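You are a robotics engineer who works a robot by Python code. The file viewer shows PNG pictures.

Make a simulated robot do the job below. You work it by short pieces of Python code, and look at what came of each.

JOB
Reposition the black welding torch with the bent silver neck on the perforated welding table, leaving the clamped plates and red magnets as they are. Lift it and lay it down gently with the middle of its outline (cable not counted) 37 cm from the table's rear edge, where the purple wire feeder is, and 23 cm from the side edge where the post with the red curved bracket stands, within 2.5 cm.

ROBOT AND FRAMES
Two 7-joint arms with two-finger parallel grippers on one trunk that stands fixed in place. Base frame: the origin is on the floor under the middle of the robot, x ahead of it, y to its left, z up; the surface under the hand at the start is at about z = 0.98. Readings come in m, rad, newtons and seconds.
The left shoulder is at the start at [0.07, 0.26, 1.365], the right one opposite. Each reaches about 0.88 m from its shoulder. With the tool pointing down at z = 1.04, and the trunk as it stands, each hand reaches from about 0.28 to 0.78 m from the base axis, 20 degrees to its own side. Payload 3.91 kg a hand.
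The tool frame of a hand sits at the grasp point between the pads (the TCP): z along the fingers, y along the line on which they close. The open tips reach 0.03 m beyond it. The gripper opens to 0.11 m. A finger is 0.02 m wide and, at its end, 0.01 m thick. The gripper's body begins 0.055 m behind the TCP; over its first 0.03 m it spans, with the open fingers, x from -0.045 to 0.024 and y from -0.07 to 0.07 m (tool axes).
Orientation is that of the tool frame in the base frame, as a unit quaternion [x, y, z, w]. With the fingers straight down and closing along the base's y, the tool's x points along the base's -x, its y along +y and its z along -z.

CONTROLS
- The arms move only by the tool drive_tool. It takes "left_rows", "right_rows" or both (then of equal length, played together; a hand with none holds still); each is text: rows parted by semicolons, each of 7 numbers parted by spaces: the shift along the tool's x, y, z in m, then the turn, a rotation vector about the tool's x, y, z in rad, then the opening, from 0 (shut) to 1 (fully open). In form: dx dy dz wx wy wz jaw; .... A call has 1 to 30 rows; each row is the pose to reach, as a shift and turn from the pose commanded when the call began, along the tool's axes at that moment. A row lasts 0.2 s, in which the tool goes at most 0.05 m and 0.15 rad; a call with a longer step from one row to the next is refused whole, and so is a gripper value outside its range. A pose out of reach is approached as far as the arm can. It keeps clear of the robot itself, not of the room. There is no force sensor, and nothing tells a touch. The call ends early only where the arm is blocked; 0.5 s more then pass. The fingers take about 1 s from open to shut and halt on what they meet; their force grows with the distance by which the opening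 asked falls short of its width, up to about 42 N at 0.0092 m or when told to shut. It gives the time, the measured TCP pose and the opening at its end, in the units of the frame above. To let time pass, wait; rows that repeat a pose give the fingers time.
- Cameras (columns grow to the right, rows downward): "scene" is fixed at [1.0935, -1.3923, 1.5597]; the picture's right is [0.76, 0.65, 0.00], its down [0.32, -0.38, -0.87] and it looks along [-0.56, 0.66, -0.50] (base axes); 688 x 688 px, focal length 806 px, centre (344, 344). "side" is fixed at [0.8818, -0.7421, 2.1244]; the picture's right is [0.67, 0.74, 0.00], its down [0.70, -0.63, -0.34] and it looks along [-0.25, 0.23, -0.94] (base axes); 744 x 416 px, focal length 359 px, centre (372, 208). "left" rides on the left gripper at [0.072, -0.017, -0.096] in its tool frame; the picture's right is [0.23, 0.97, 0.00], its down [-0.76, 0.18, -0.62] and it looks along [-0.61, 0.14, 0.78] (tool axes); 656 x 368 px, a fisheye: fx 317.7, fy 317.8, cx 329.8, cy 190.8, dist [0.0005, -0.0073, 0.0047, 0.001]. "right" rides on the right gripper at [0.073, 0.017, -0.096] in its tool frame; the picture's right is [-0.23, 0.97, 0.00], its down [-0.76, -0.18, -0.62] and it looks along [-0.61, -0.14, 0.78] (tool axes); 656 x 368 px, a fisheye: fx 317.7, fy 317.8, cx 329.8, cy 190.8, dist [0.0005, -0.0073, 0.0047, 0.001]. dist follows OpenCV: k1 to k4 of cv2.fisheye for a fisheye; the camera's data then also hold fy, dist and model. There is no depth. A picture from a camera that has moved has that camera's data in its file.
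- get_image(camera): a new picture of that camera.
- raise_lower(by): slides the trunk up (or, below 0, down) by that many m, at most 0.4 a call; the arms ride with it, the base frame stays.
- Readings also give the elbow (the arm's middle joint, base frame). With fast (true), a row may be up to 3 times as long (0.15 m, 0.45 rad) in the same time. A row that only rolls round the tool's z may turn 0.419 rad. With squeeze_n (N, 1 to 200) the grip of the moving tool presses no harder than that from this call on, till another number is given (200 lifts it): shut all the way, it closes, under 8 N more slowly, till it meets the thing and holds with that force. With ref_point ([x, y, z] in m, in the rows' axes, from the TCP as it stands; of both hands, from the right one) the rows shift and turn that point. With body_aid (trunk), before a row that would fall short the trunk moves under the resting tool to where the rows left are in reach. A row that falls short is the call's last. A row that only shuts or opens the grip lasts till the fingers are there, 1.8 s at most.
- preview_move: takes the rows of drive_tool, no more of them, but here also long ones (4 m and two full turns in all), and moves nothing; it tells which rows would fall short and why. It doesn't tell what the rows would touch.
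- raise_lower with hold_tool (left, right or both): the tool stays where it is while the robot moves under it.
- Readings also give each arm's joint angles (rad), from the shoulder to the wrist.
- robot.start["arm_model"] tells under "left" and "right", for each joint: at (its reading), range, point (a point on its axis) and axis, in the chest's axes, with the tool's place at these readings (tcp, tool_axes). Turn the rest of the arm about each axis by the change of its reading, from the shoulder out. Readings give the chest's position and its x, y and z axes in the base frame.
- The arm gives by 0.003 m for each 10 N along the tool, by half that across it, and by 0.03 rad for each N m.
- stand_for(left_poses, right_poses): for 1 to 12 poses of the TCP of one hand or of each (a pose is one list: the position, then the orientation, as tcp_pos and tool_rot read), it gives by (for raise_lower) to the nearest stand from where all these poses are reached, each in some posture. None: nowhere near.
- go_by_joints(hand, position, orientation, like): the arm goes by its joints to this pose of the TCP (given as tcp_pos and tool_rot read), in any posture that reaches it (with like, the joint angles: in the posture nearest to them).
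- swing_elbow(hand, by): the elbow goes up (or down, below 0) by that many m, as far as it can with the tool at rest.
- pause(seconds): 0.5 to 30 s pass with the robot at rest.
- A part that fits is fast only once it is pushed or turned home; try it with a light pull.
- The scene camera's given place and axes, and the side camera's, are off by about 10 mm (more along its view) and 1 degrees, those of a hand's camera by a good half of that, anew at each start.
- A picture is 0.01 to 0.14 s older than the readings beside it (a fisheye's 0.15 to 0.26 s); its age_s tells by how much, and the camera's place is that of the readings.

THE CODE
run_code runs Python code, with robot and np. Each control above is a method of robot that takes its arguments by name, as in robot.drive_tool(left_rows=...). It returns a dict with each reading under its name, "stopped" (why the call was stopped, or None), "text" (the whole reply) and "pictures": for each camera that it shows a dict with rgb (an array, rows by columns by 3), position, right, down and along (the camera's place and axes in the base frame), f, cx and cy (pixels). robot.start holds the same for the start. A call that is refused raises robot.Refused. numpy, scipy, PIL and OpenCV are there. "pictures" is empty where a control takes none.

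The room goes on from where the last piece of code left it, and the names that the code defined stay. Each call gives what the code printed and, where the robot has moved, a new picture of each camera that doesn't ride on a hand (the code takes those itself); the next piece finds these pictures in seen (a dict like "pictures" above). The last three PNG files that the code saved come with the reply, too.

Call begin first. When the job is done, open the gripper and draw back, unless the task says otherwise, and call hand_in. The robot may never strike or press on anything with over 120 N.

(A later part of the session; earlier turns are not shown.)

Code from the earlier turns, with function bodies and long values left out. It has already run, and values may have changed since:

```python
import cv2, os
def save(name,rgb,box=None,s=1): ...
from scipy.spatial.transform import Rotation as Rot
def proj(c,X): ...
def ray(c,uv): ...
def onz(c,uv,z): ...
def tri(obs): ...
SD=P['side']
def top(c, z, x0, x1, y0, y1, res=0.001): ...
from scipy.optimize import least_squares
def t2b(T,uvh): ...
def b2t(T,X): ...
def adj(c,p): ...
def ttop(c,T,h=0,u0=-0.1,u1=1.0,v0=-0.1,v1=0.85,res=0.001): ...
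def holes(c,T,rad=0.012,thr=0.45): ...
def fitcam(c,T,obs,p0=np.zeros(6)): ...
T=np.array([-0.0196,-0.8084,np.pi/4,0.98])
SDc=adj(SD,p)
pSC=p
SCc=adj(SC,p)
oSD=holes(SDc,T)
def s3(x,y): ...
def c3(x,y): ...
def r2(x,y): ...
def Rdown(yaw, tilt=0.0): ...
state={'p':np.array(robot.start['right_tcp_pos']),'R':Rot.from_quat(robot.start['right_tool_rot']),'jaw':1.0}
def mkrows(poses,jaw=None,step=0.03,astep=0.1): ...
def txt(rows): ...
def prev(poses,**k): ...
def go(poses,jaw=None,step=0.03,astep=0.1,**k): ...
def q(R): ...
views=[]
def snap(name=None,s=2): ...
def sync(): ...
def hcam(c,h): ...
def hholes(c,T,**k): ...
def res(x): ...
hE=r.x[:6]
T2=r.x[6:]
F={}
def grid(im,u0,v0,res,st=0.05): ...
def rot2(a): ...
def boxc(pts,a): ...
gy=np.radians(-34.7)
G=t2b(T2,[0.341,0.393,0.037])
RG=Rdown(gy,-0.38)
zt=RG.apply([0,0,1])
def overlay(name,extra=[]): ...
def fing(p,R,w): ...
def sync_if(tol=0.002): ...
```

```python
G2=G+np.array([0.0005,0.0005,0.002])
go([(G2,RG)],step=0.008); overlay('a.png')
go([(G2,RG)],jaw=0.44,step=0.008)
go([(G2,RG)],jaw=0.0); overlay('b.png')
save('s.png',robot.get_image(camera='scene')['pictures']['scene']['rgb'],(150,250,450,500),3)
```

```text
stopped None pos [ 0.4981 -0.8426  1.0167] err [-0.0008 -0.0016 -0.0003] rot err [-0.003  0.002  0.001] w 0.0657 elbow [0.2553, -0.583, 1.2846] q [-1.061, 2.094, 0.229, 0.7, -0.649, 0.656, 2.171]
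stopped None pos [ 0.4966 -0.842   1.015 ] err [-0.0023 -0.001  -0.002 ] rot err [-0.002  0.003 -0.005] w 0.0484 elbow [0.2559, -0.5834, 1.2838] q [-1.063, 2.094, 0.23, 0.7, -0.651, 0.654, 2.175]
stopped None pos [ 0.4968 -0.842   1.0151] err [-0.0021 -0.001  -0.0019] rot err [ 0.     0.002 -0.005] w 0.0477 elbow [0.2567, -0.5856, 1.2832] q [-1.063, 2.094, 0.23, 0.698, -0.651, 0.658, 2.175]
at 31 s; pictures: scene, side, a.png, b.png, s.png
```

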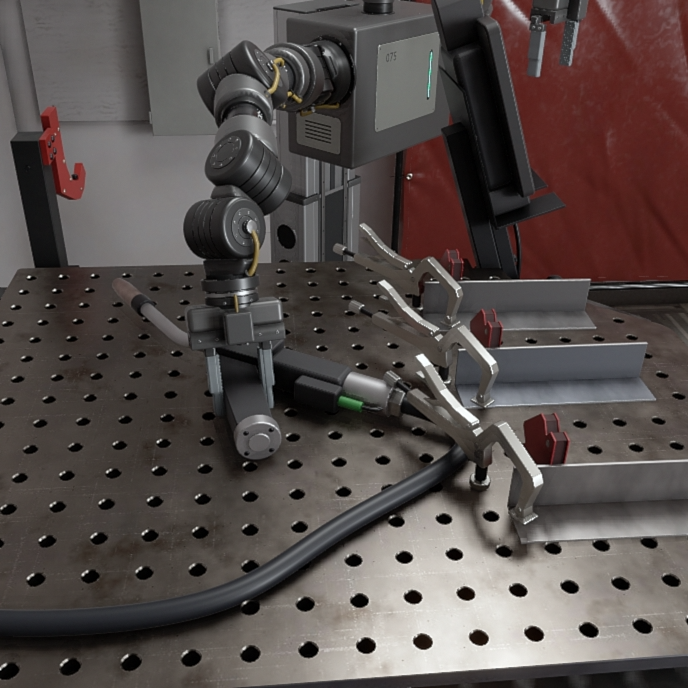

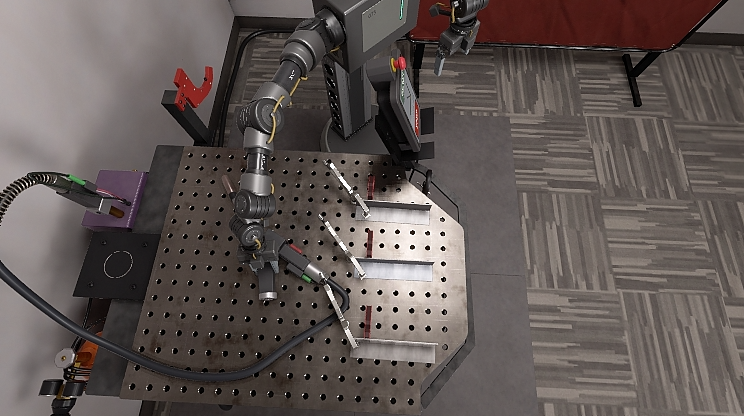

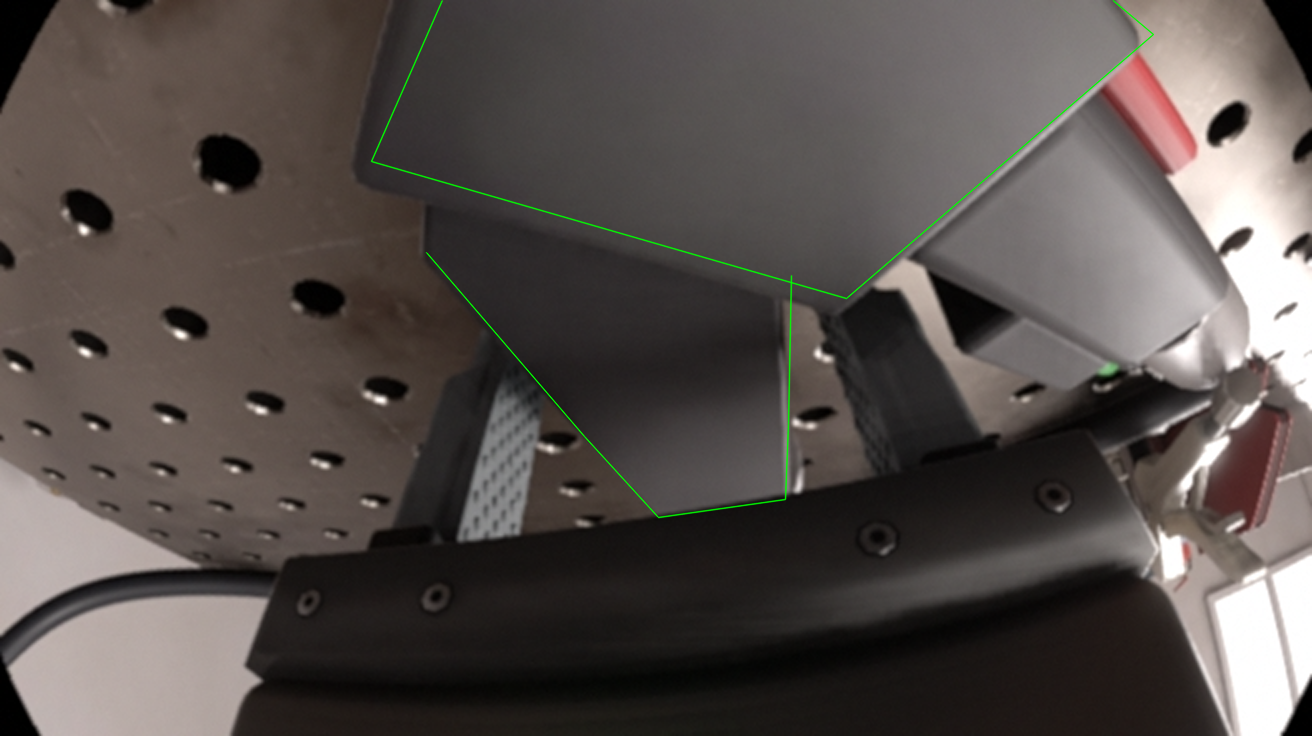

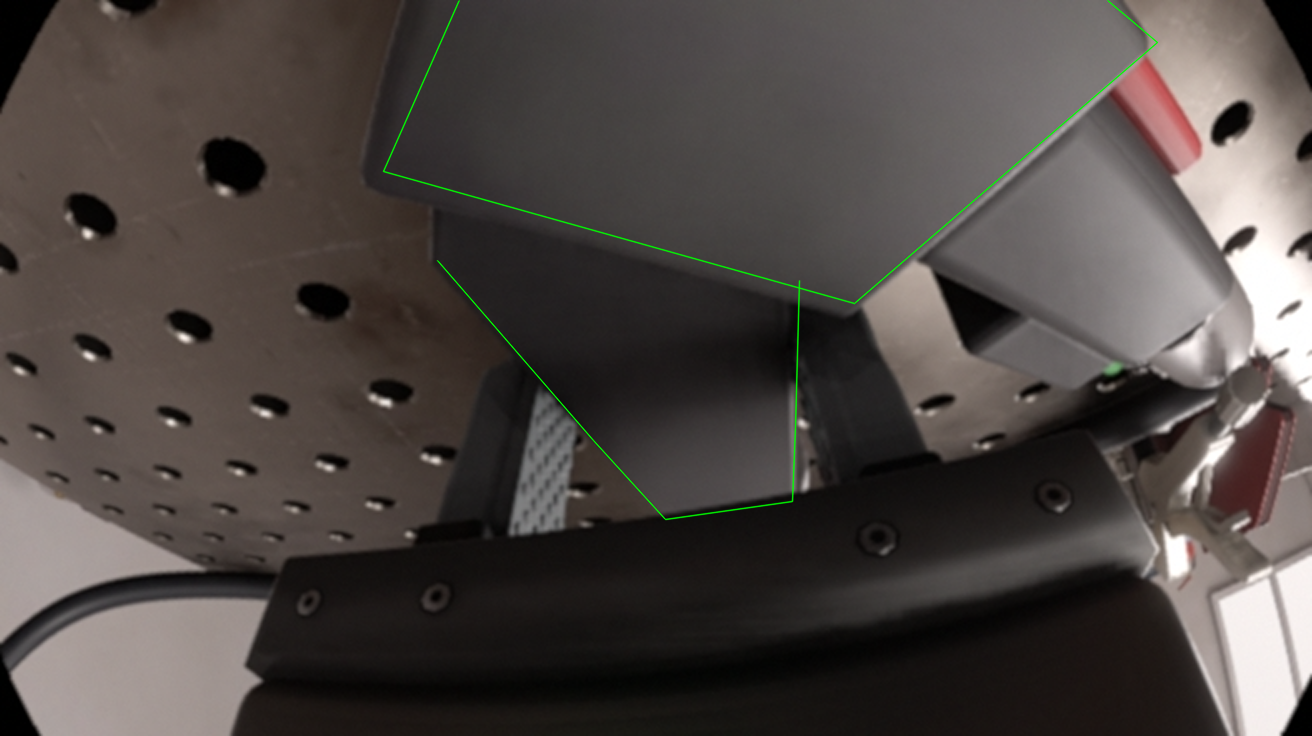

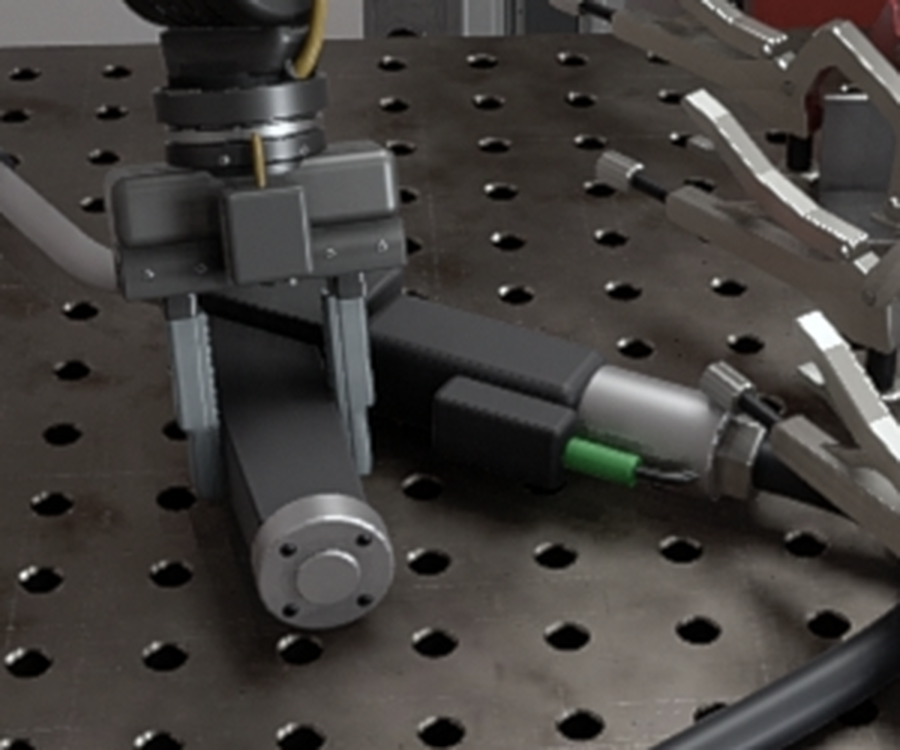

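```python
r=robot.pause(seconds=0.5)
gp=np.array(r['right_tcp_pos']); gR=Rot.from_quat(r['right_tool_rot']); print(gp)
hold0=views[-1]
def scene(name,box=(90,220,560,520),s=3):
    c=robot.get_image(camera='scene')['pictures']['scene']; save(name,c['rgb'],box,s); return adj(c,pSC)
go([(G2+[0,0,0.007],RG)],step=0.002); snap('a.png'); scene('s.png');
```

```text
[ 0.4968 -0.842   1.0152]
stopped None pos [ 0.4992 -0.8436  1.0182] err [ 0.0003 -0.0026 -0.0058] rot err [-0.011  0.004 -0.001] w 0.0479 elbow [0.2564, -0.5857, 1.2877] q [-1.056, 2.098, 0.227, 0.702, -0.656, 0.646, 2.171]
at 34 s; pictures: scene, side, a.png, s.png
```

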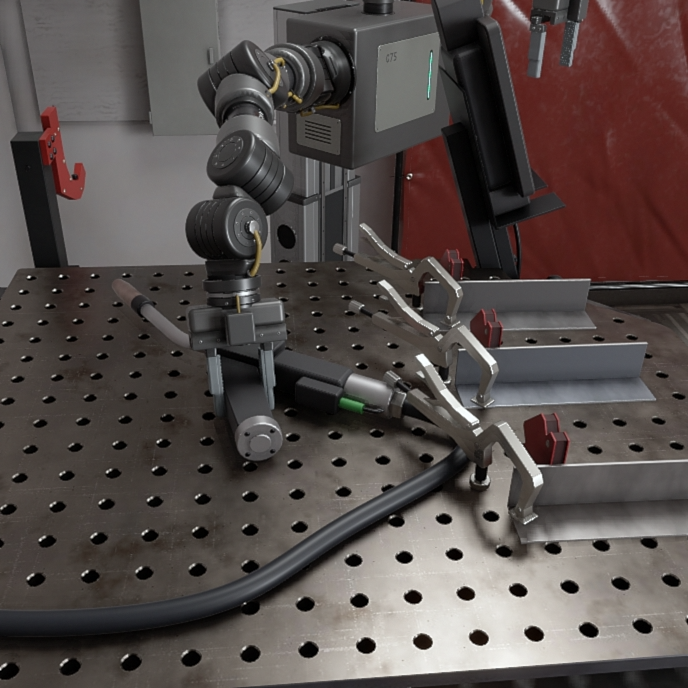

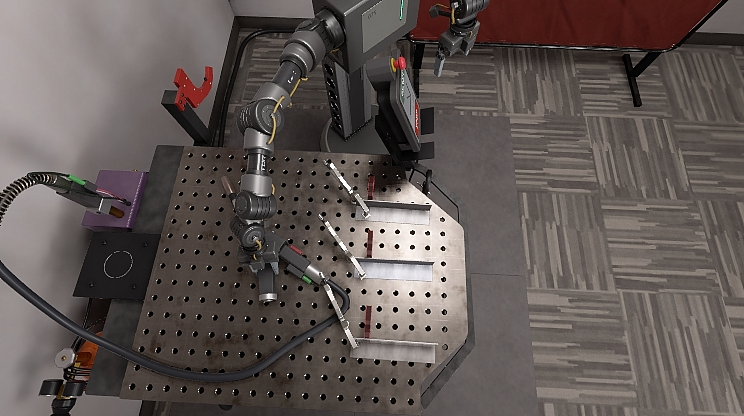

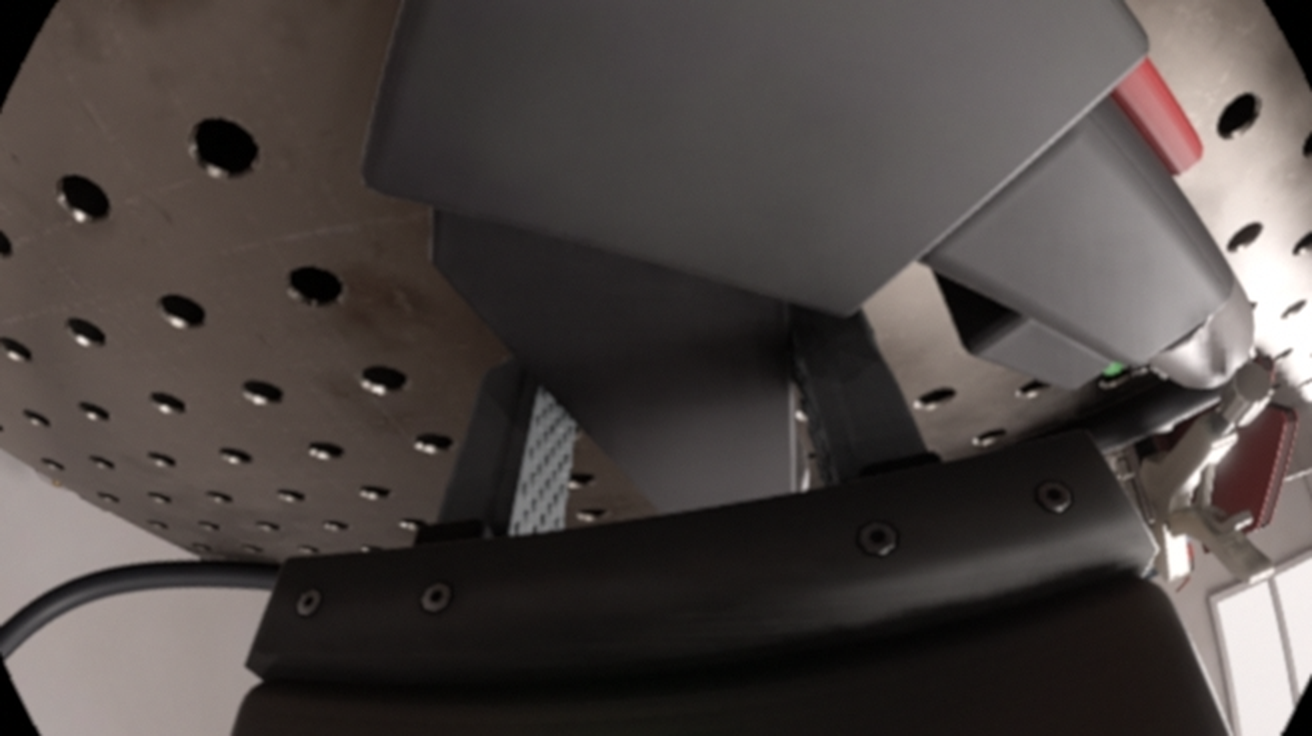

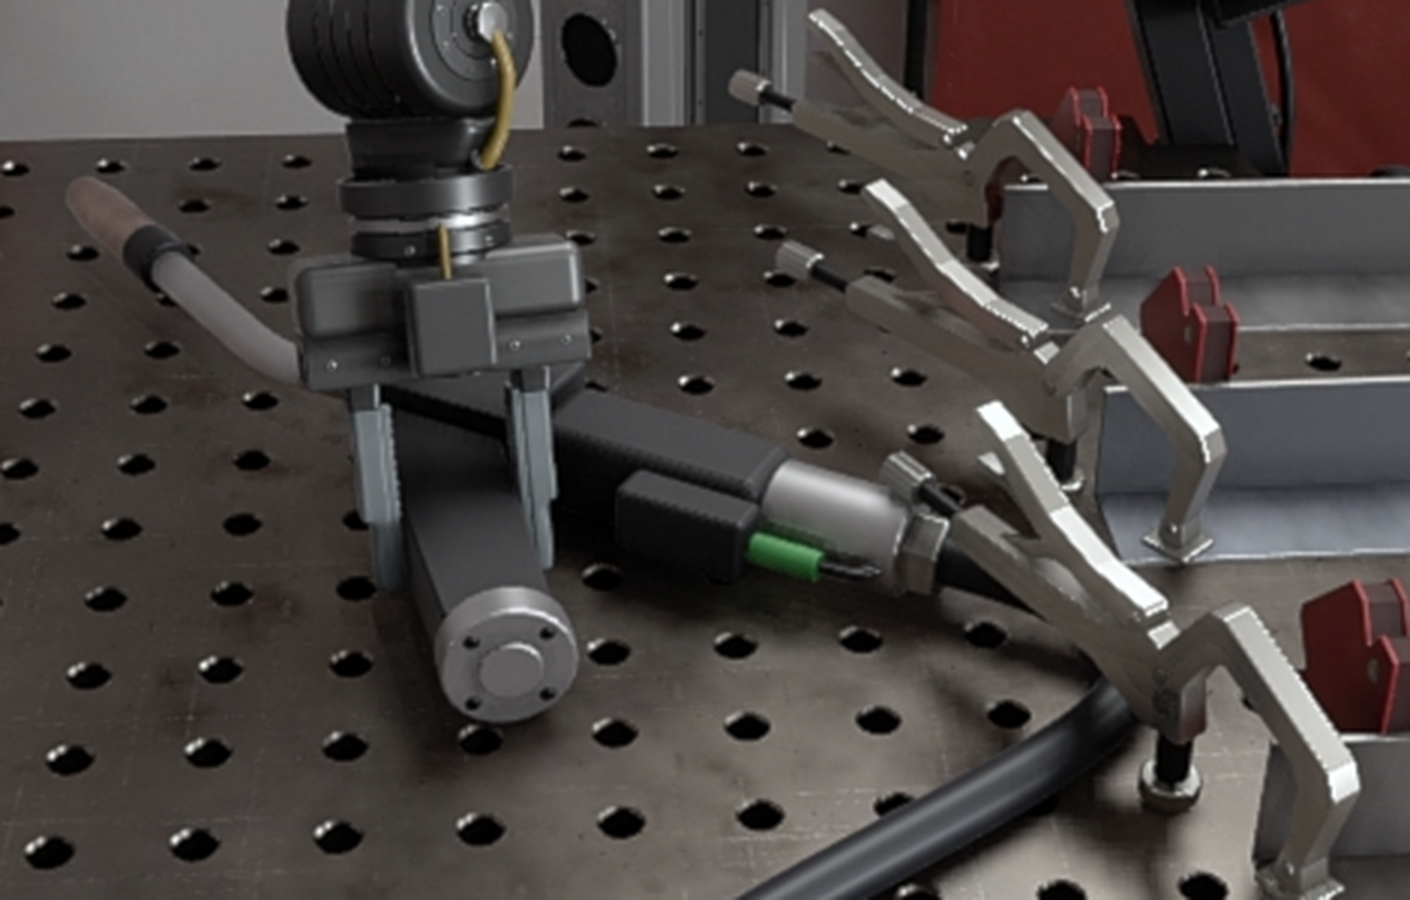

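```python
def tv(du,dv,dz): return t2b(T2,[du,dv,dz])-t2b(T2,[0,0,0])
go([(G2+tv(-0.002,-0.003,0.0085),RG),(G2+tv(-0.025,-0.03,0.010),RG)],step=0.004); snap('a.png'); scene('s.png');
```

```text
stopped None pos [ 0.4627 -0.8378  1.0258] err [ 0.0027 -0.0004 -0.0012] rot err [ 0.002 -0.002  0.002] w 0.049 elbow [0.2075, -0.6009, 1.3049] q [-0.812, 2.002, 0.164, 0.887, -0.764, 0.515, 2.075]
at 37 s; pictures: scene, side, a.png, s.png
```

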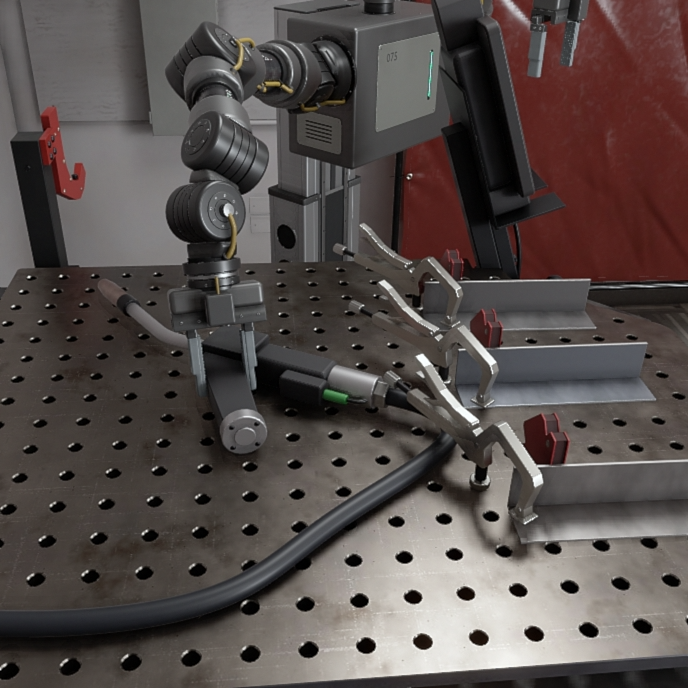

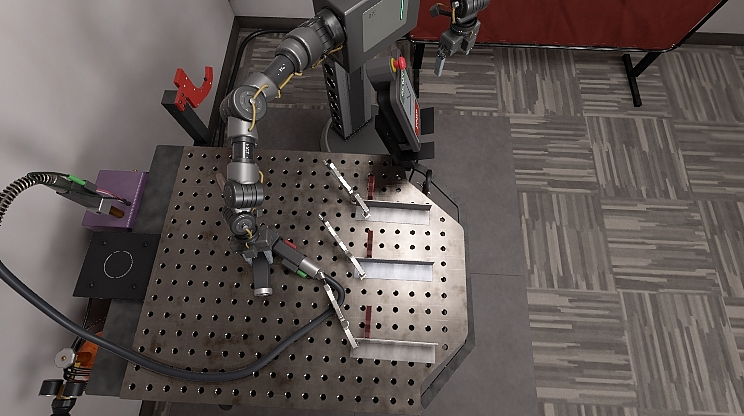

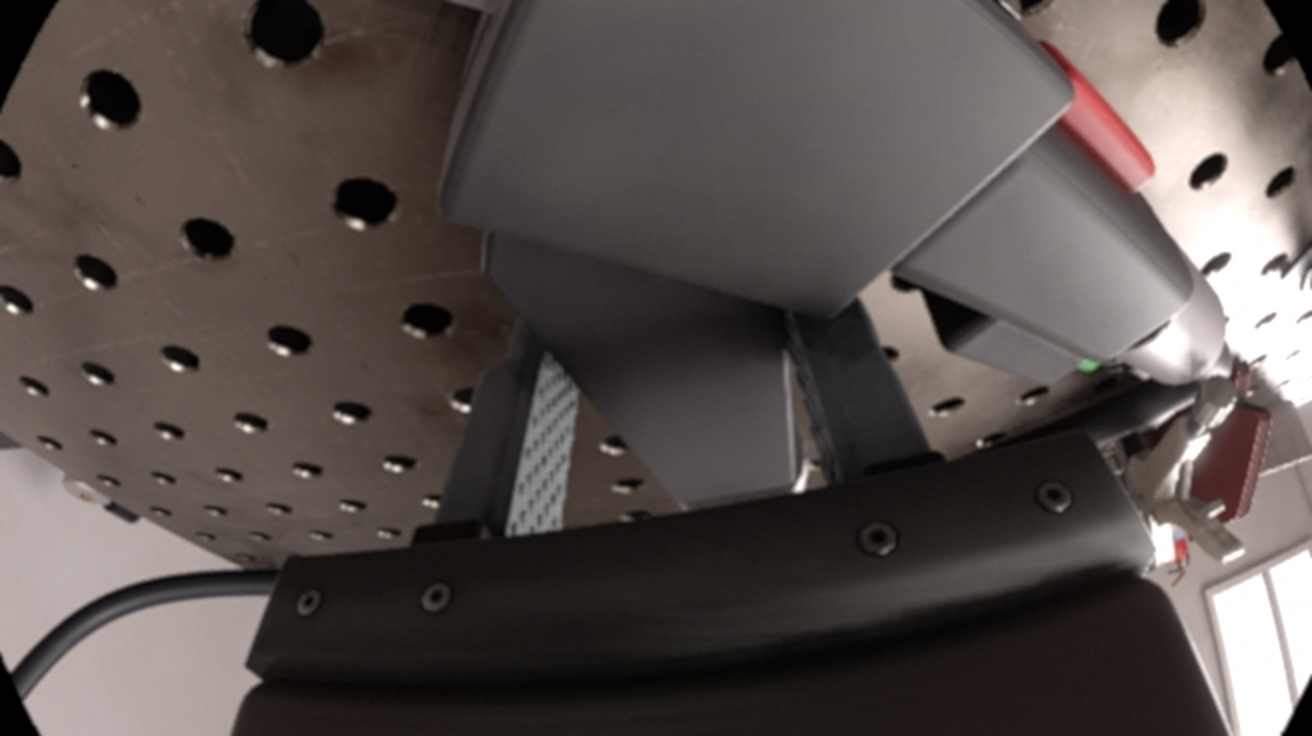

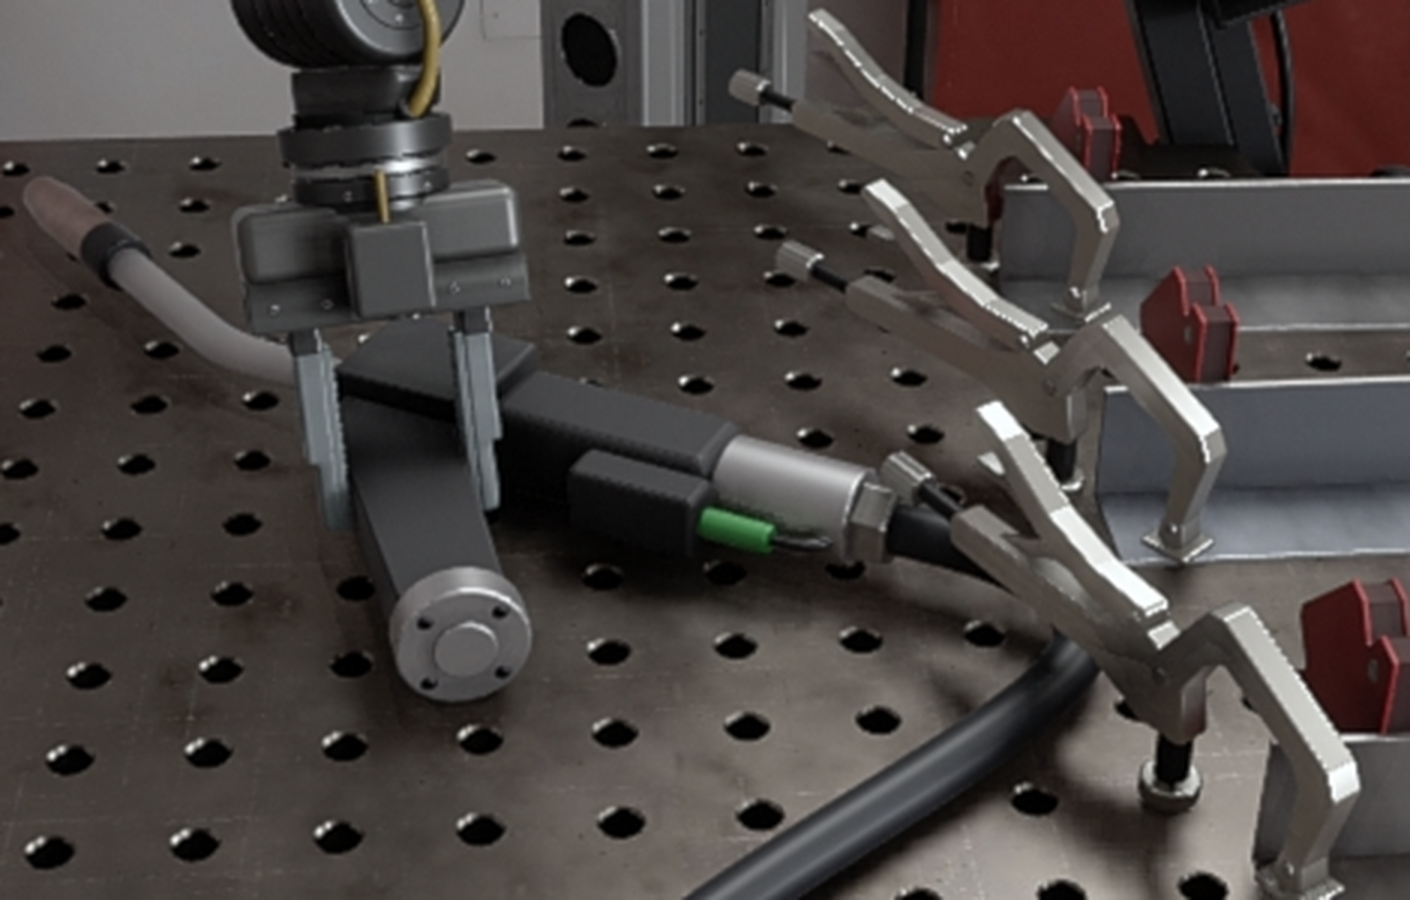

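```python
def fitpose(obs,x0=np.zeros(6)):
    ctr=np.array([0.341,0.393,0.03])
    def tf(x,Pt):  # in table coords (left-handed u,v,h) handled through base frame
        c0=t2b(T,ctr); return Rot.from_rotvec(x[3:]).apply(t2b(T,Pt)-c0)+c0+x[:3]
    f=lambda x:np.concatenate([(proj(c,tf(x,M[k]))-np.array(uv))*w for c,k,uv,w in obs])
    r=least_squares(f,x0,loss='soft_l1'); print('res',np.round(r.fun,1))
    return r.x,(lambda Pt:b2t(T,tf(r.x,Pt)))
def hT(c):  # hand camera expressed in the T frame
    c=hcam(c,hE); R=Rot.from_euler('z',T[2]-T2[2]).as_matrix()
    c['position']=t2b(T,b2t(T2,c['position']))
    for k in('right','down','along'): c[k]=R@c[k]
    return c
M={k:F[k] for k in('blockA','blockB','blockC','blockD','flange','green','collar')}
M['tip']=b2t(T,tri([(SCc,c3(80,188)),(SDc,s3(493,231))])[0])
h0=hT(hold0)
M['hB']=b2t(T,onz(h0,r2(1148,45),0.98+0.050)); M['hC']=b2t(T,onz(h0,r2(852,316),0.98+0.049)); M['hD']=b2t(T,onz(h0,r2(366,184),0.98+0.049))
M['hT']=b2t(T,onz(h0,r2(1190,162),0.98+0.027))
h1=hT(views[-1])
obs=[(SCc,'tip',c3(38,189),1),(SCc,'flange',c3(466,650),1),(SCc,'green',c3(735,530),1),(SCc,'collar',c3(114,253),1),
(h1,'hB',r2(1072,95),.4),(h1,'hC',r2(832,318),.4),(h1,'hD',r2(443,213),.4),(h1,'hT',r2(1143,181),.4),(h1,'green',r2(1090,366),.4)]
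x,tf=fitpose(obs); print(np.round(x,4))
low={'A0':(0.3386,0.273,0),'B0':(0.3955,0.3076,0),'C0':(0.366,0.3564,0),'D0':(0.309,0.322,0),'fl0':(0.36,0.48,0),'cyl0':(0.515,0.415,0.002),'tip0':(0.155,0.1,0.02)}
for k,v in low.items(): print(k,np.round(tf(np.array(v)),4))
```

```text
res [ 0.2  0.7 -0.1  0.3  1.6 -1.2  0.4 -0.5 -0.1  0.1  0.2  0.3 -0.5  0.3
 -0.  -0.3 -2.5 -2.6]
[-0.0202 -0.0052 -0.0001  0.0021 -0.0119  0.0176]
A0 [ 0.3188  0.2627 -0.001 ]
B0 [ 3.763e-01  2.963e-01 -2.000e-04]
C0 [ 3.477e-01  3.456e-01 -1.000e-04]
D0 [ 0.2901  0.3122 -0.0009]
fl0 [0.3439 0.4693 0.0007]
cyl0 [0.4977 0.4016 0.0038]
tip0 [0.132  0.0928 0.016 ]
at 37 s; pictures: none, as the robot has not moved
```

```python
pSD,e,n=fitcam(SD,T,oSD)
def side():
    return adj(robot.get_image(camera='side')['pictures']['side'],pSD)
sd=side()
save('a.png',grid(ttop(sd,T,0.025,0.1,0.7,0.05,0.6,0.0005),0.1,0.05,0.0005))
r=robot.pause(seconds=1.0); print(r['text'])
snap('b.png'); scene('s.png',(170,290,400,480),5);
```

```text
time: 37.9
left_tcp_pos: [0.4576, -0.0332, 1.2869]
left_tool_rot: [0.0, 1.0, 0.0, -0.001]
left_width: 0.11
left_joint angles: [2.691, -0.182, -2.239, 1.442, -0.71, 1.194, -2.923]
left_elbow: [0.2484, 0.168, 1.5358]
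right_tcp_pos: [0.4624, -0.838, 1.0258]
right_tool_rot: [0.292, 0.937, -0.054, 0.182]
right_width: 0.049
right_joint angles: [-0.812, 2.0, 0.164, 0.885, -0.763, 0.517, 2.073]
right_elbow: [0.2075, -0.6009, 1.3049]
trunk travel left (down, up): [-0.725, 0.215]
chest position: [0.0017, 0.001, 1.2186]
chest axes: [[1.0, 0.0, -0.0008], [0.0, 1.0, 0.0001], [0.0008, -0.0001, 1.0]]
at 38 s; pictures: scene, side, a.png, b.png, s.png
```

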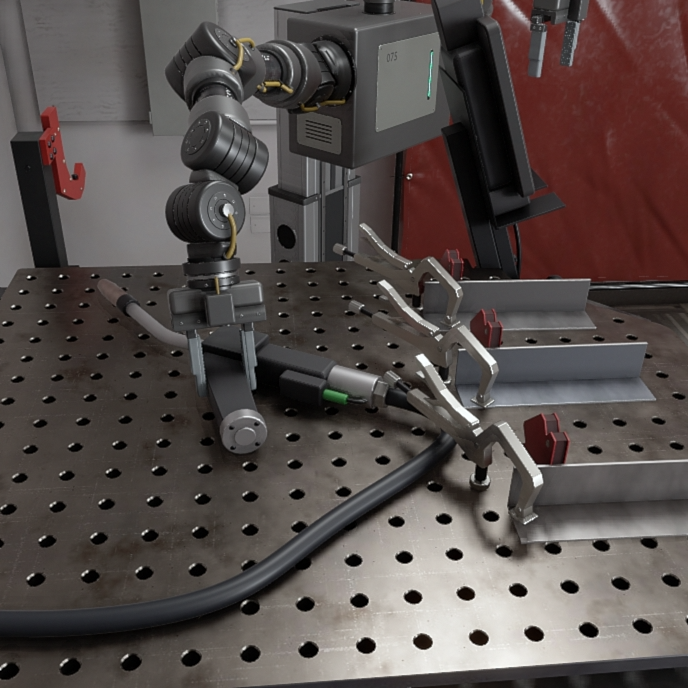

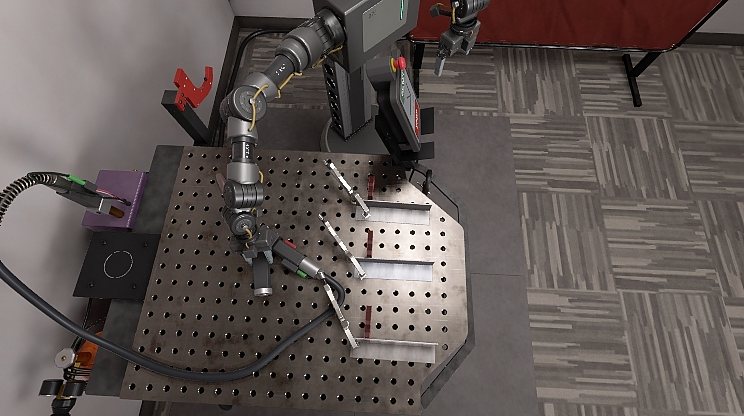

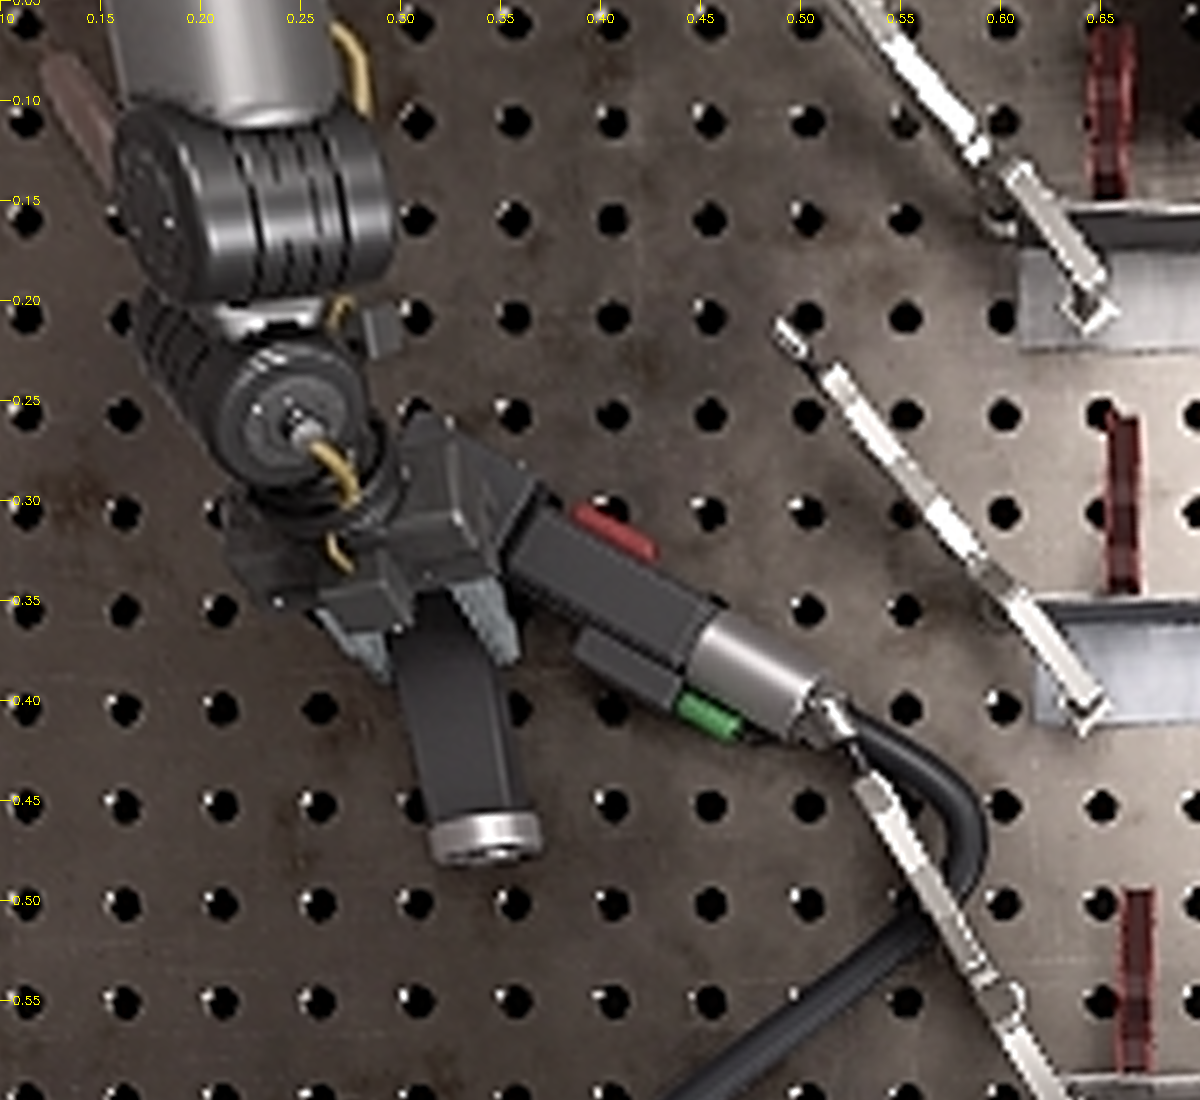

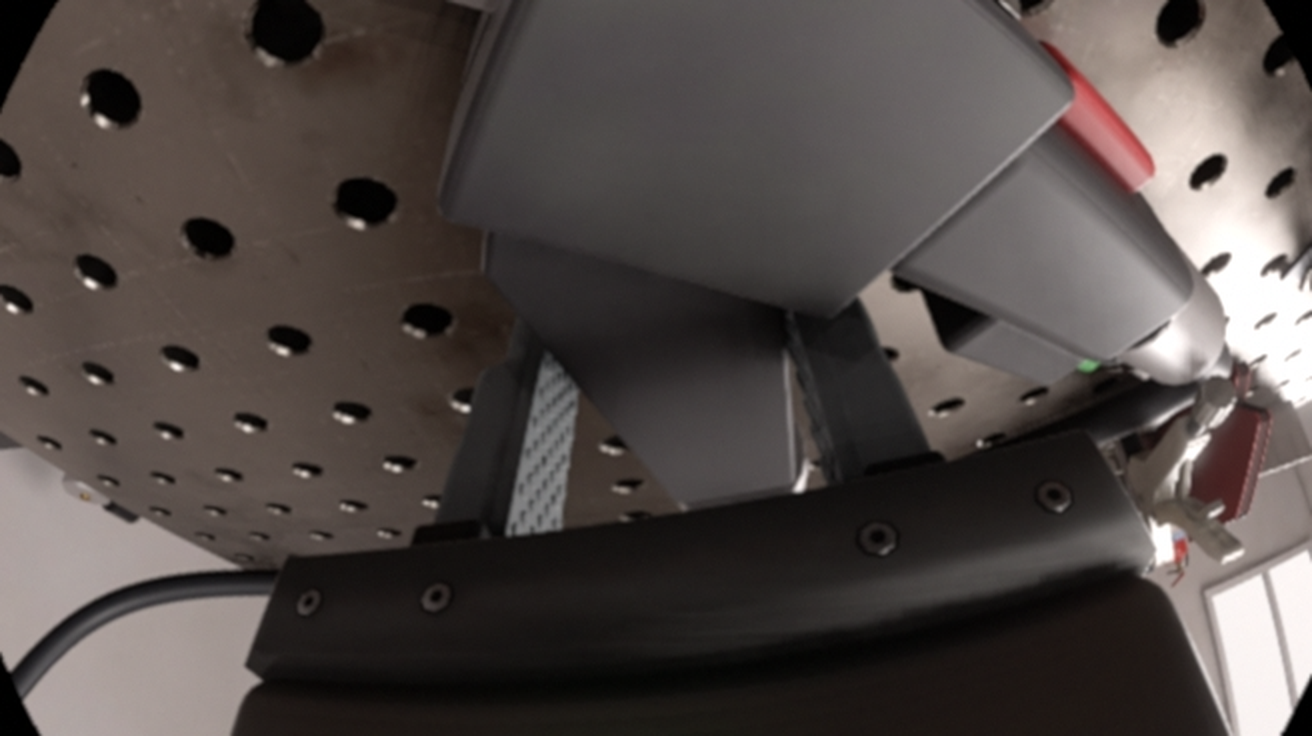

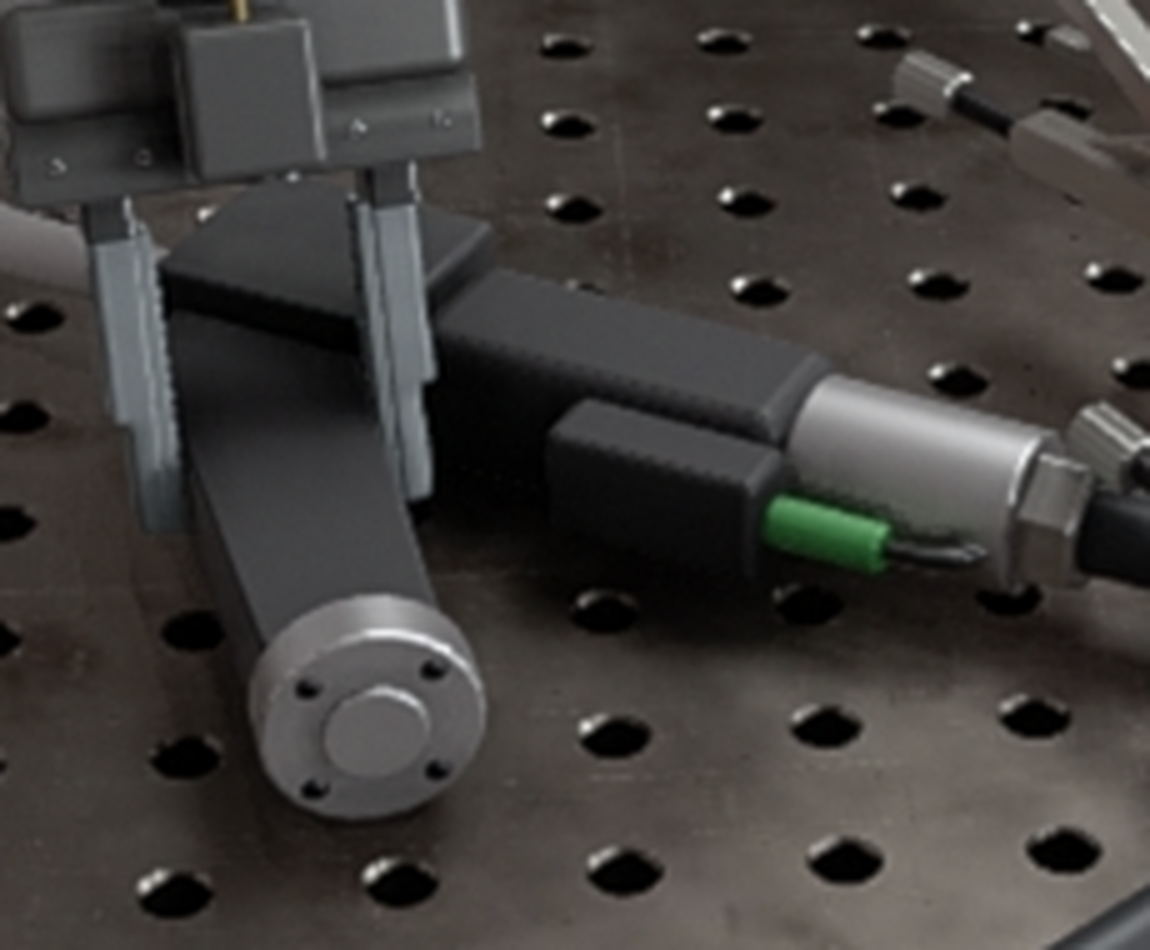

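```python
r=robot.pause(seconds=0.5); pa=np.array(r['right_tcp_pos']); Ra=Rot.from_quat(r['right_tool_rot']); qa=np.array(r['right_joint angles'])
go([(state['p'],RG)],jaw=0.53)
r=robot.pause(seconds=0.5); pb=np.array(r['right_tcp_pos']); Rb=Rot.from_quat(r['right_tool_rot'])
print('spring back',pb-pa,'tool',RG.inv().apply(pb-pa),(Rb*Ra.inv()).as_rotvec(),np.array(r['right_joint angles'])-qa)
snap('b.png'); scene('s.png');
```

```text
stopped None pos [ 0.461  -0.839   1.0263] err [ 0.001  -0.0016 -0.0007] rot err [-0.001  0.003 -0.007] w 0.0582 elbow [0.2111, -0.6018, 1.3039] q [-0.817, 2.005, 0.164, 0.883, -0.768, 0.511, 2.08]
spring back [-0.001  -0.001   0.0004] tool [ 8.64581473e-05 -1.39142356e-03 -4.65258480e-04] [-0.00652674  0.00821893 -0.00776688] [-0.005  0.005  0.    -0.002 -0.005 -0.006  0.007]
at 41 s; pictures: scene, side, b.png, s.png
```

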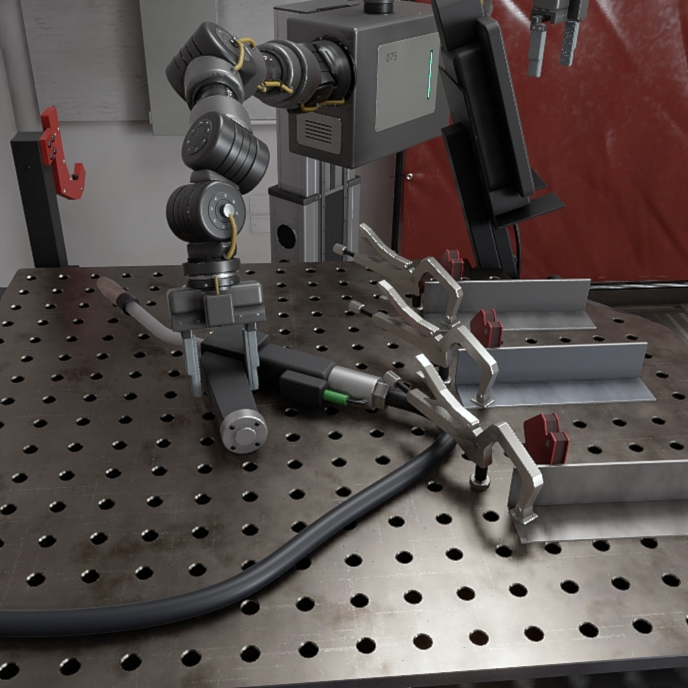

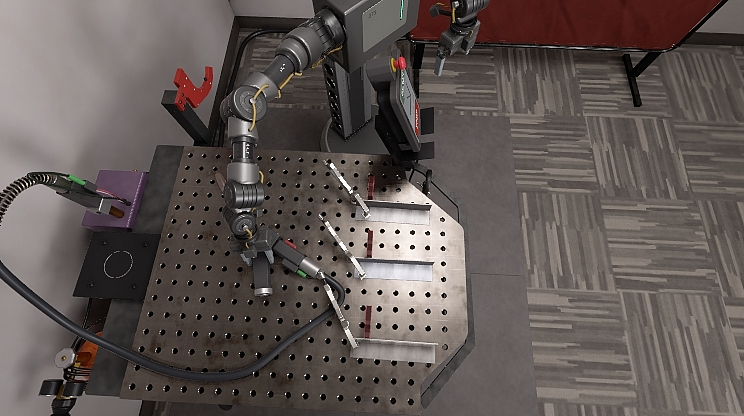

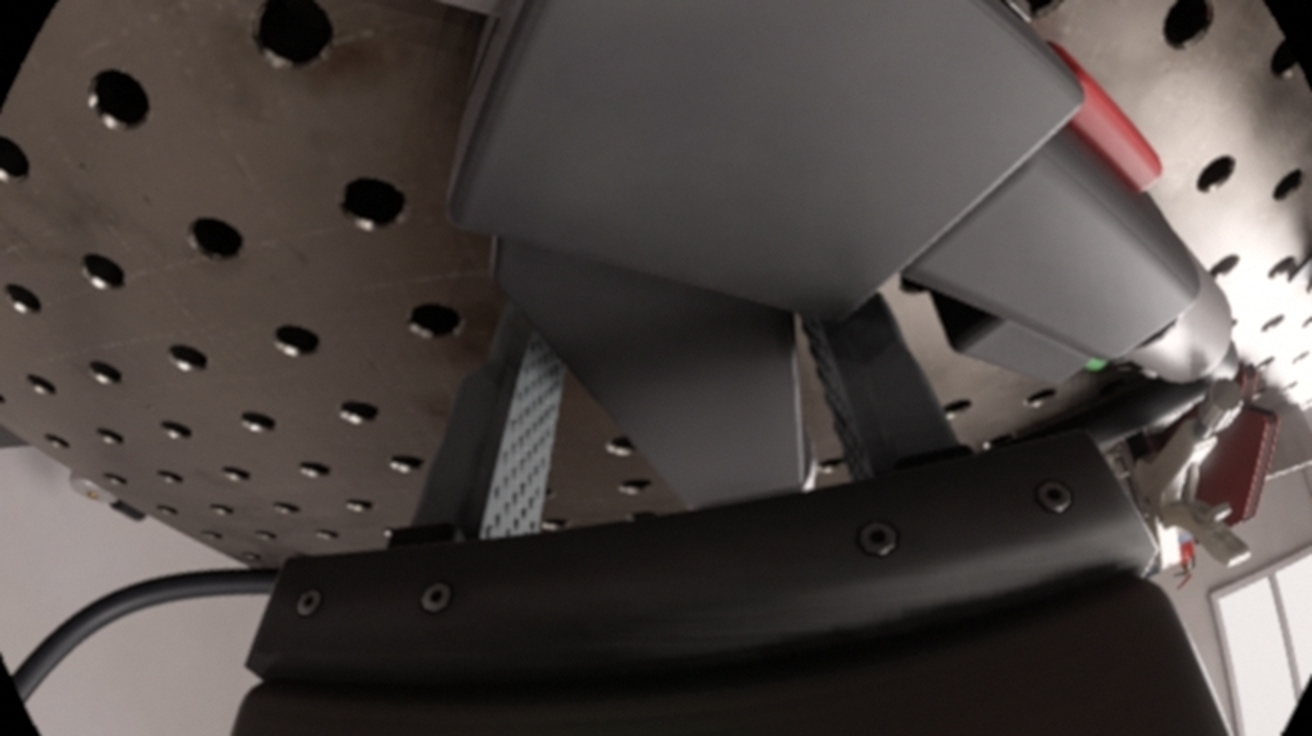

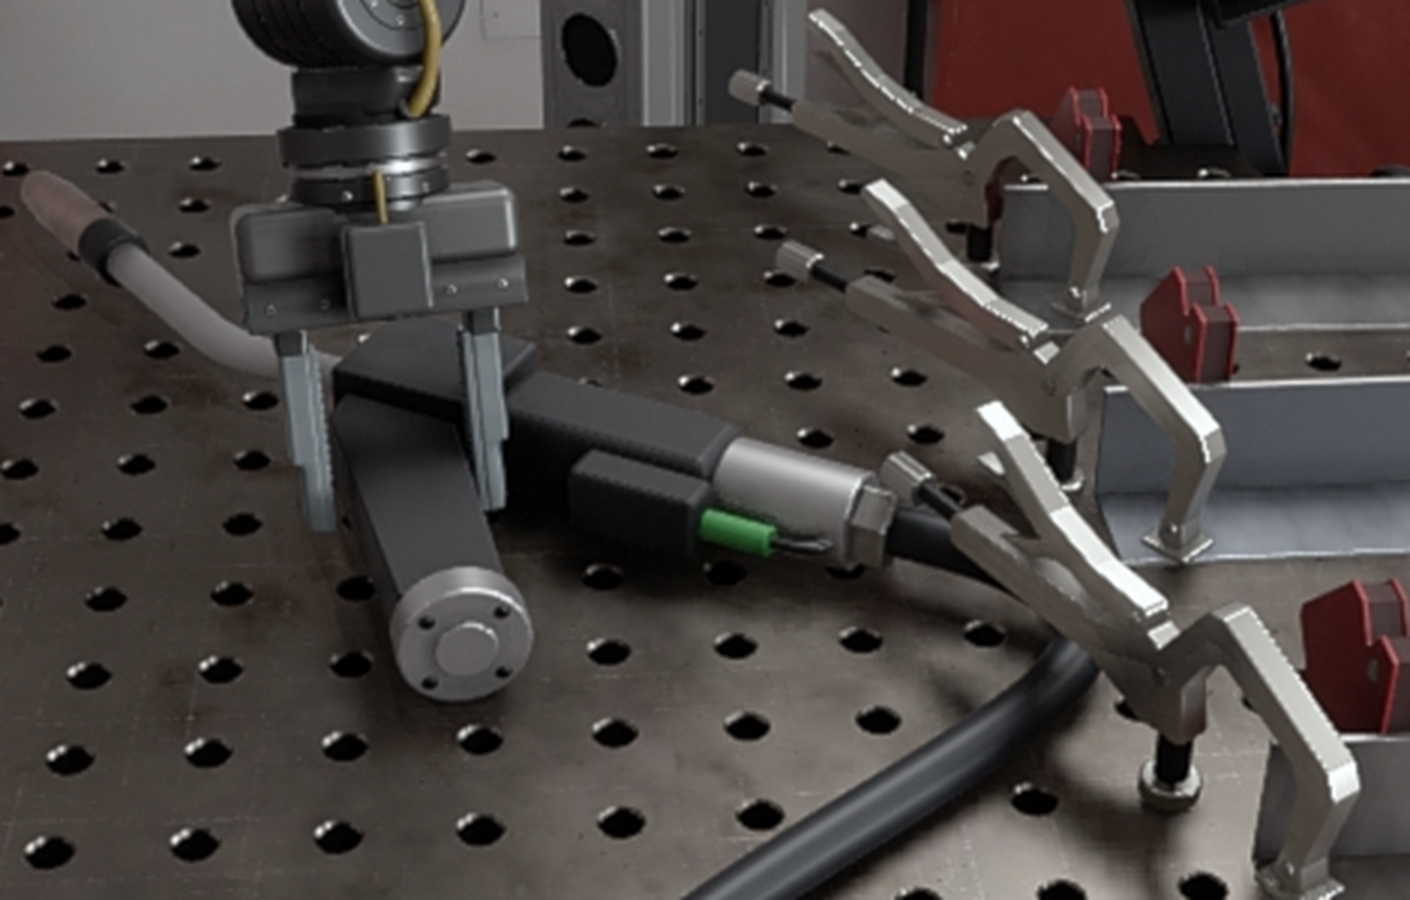

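```python
h1=hT(views[-1])
obs=[(SCc,'tip',c3(36,183),1),(SCc,'flange',c3(467,650),1),(SCc,'green',c3(737,533),1),(SCc,'collar',c3(112,249),1),
(h1,'hB',r2(1080,100),.4),(h1,'hC',r2(840,319),.4),(h1,'hD',r2(452,220),.4),(h1,'hT',r2(1151,181),.4)]
x,tf=fitpose(obs); print(np.round(x,4))
for k,v in low.items(): print(k,np.round(tf(np.array(v)),4))
gy2=gy+x[5]; RG2=Rdown(gy2,-0.22)
g=tf(np.array([0.3378,0.377,0.036])); g[2]=0.037; G3=t2b(T2,g); print(g,G3,np.degrees(gy2),b2t(T2,pb))
sync(); prev([(G3,RG2),(G3+[0,0,0.02],RG2)])
# clearance of the crotch finger to block corner C
for hh in(0.045,0.05):
    Cc=t2b(T2,tf(np.array([0.366,0.3564,hh]))); print('C in tool',RG2.inv().apply(Cc-G3),'now',state['R'].inv().apply(Cc-state['p']))
```

```text
res [ 0.6  0.5  0.6  0.7  1.6 -1.3  1.  -0.9 -0.6 -0.4 -0.1  0.6 -1.1  0.5
 -0.6 -0.6]
[-0.02   -0.0041 -0.0005 -0.0011  0.0008  0.0204]
A0 [ 0.3191  0.2619 -0.0005]
B0 [ 0.3767  0.2953 -0.0006]
C0 [ 0.3482  0.3447 -0.0005]
D0 [ 0.2905  0.3115 -0.0004]
fl0 [ 0.3447  0.4684 -0.0005]
cyl0 [0.4984 0.4002 0.0013]
tip0 [0.132  0.0927 0.0197]
[0.32046143 0.36586466 0.037     ] [ 0.46469662 -0.83681801  1.01502019] -33.53014115741846 [0.31658748 0.36507637 0.04817981]
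every row is in reach
C in tool [ 0.01322508  0.03144105 -0.01063183] now [ 0.01540421  0.03478774 -0.00148821]
C in tool [ 0.01213374  0.03144811 -0.01551127] now [ 0.01355385  0.03477004 -0.00613319]
at 41 s; pictures: scene, side
```

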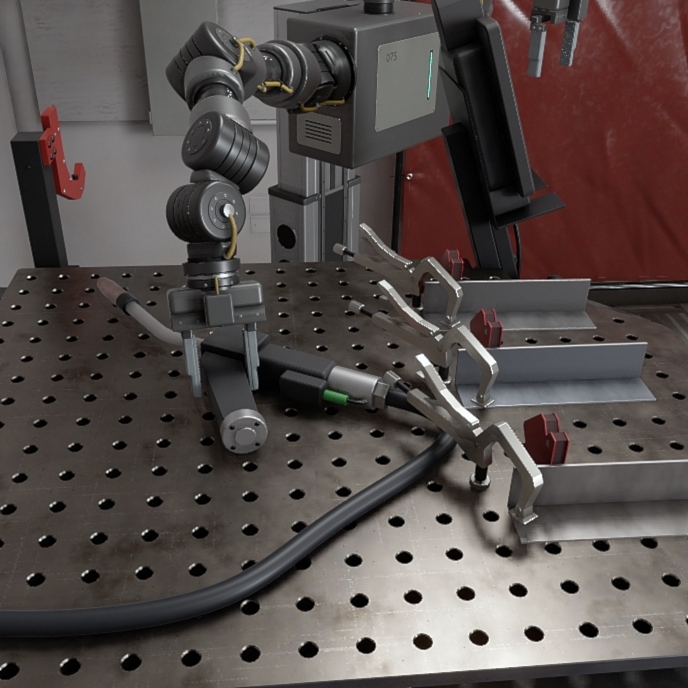

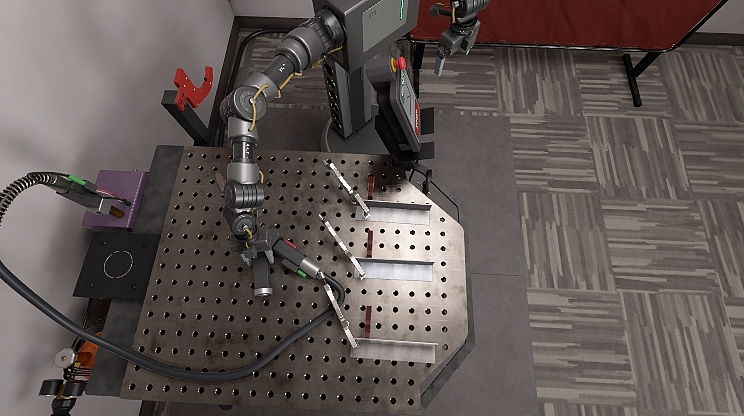

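```python
g=tf(np.array([0.3365,0.379,0.036])); g[2]=0.0375; G3=t2b(T2,g)
mid=state['p']+tv(0.002,0.004,0.0)
go([(mid,RG2),(G3,RG2)],jaw=0.55,step=0.004,astep=0.03); snap('a.png')
go([(G3,RG2)],jaw=0.0,squeeze_n=200)
go([(G3,RG2)],jaw=0.0); snap('b.png'); scene('s.png',(170,290,400,480),5);
```

```text
stopped None pos [ 0.4641 -0.838   1.0163] err [-0.0011  0.0011  0.0008] rot err [ 0.001 -0.     0.002] w 0.0607 elbow [0.2636, -0.5806, 1.2818] q [-1.082, 2.133, 0.077, 0.63, -0.656, 0.894, 2.159]
stopped None pos [ 0.4649 -0.8374  1.0156] err [-0.0003  0.0017  0.0001] rot err [ 0.006 -0.006 -0.   ] w 0.0488 elbow [0.2648, -0.5813, 1.28] q [-1.086, 2.129, 0.082, 0.627, -0.654, 0.894, 2.162]
stopped None pos [ 0.4649 -0.8374  1.0156] err [-0.0003  0.0017  0.0001] rot err [ 0.006 -0.006 -0.   ] w 0.0488 elbow [0.2648, -0.5813, 1.28] q [-1.086, 2.129, 0.082, 0.628, -0.654, 0.894, 2.162]
at 46 s; pictures: scene, side, a.png, b.png, s.png
```

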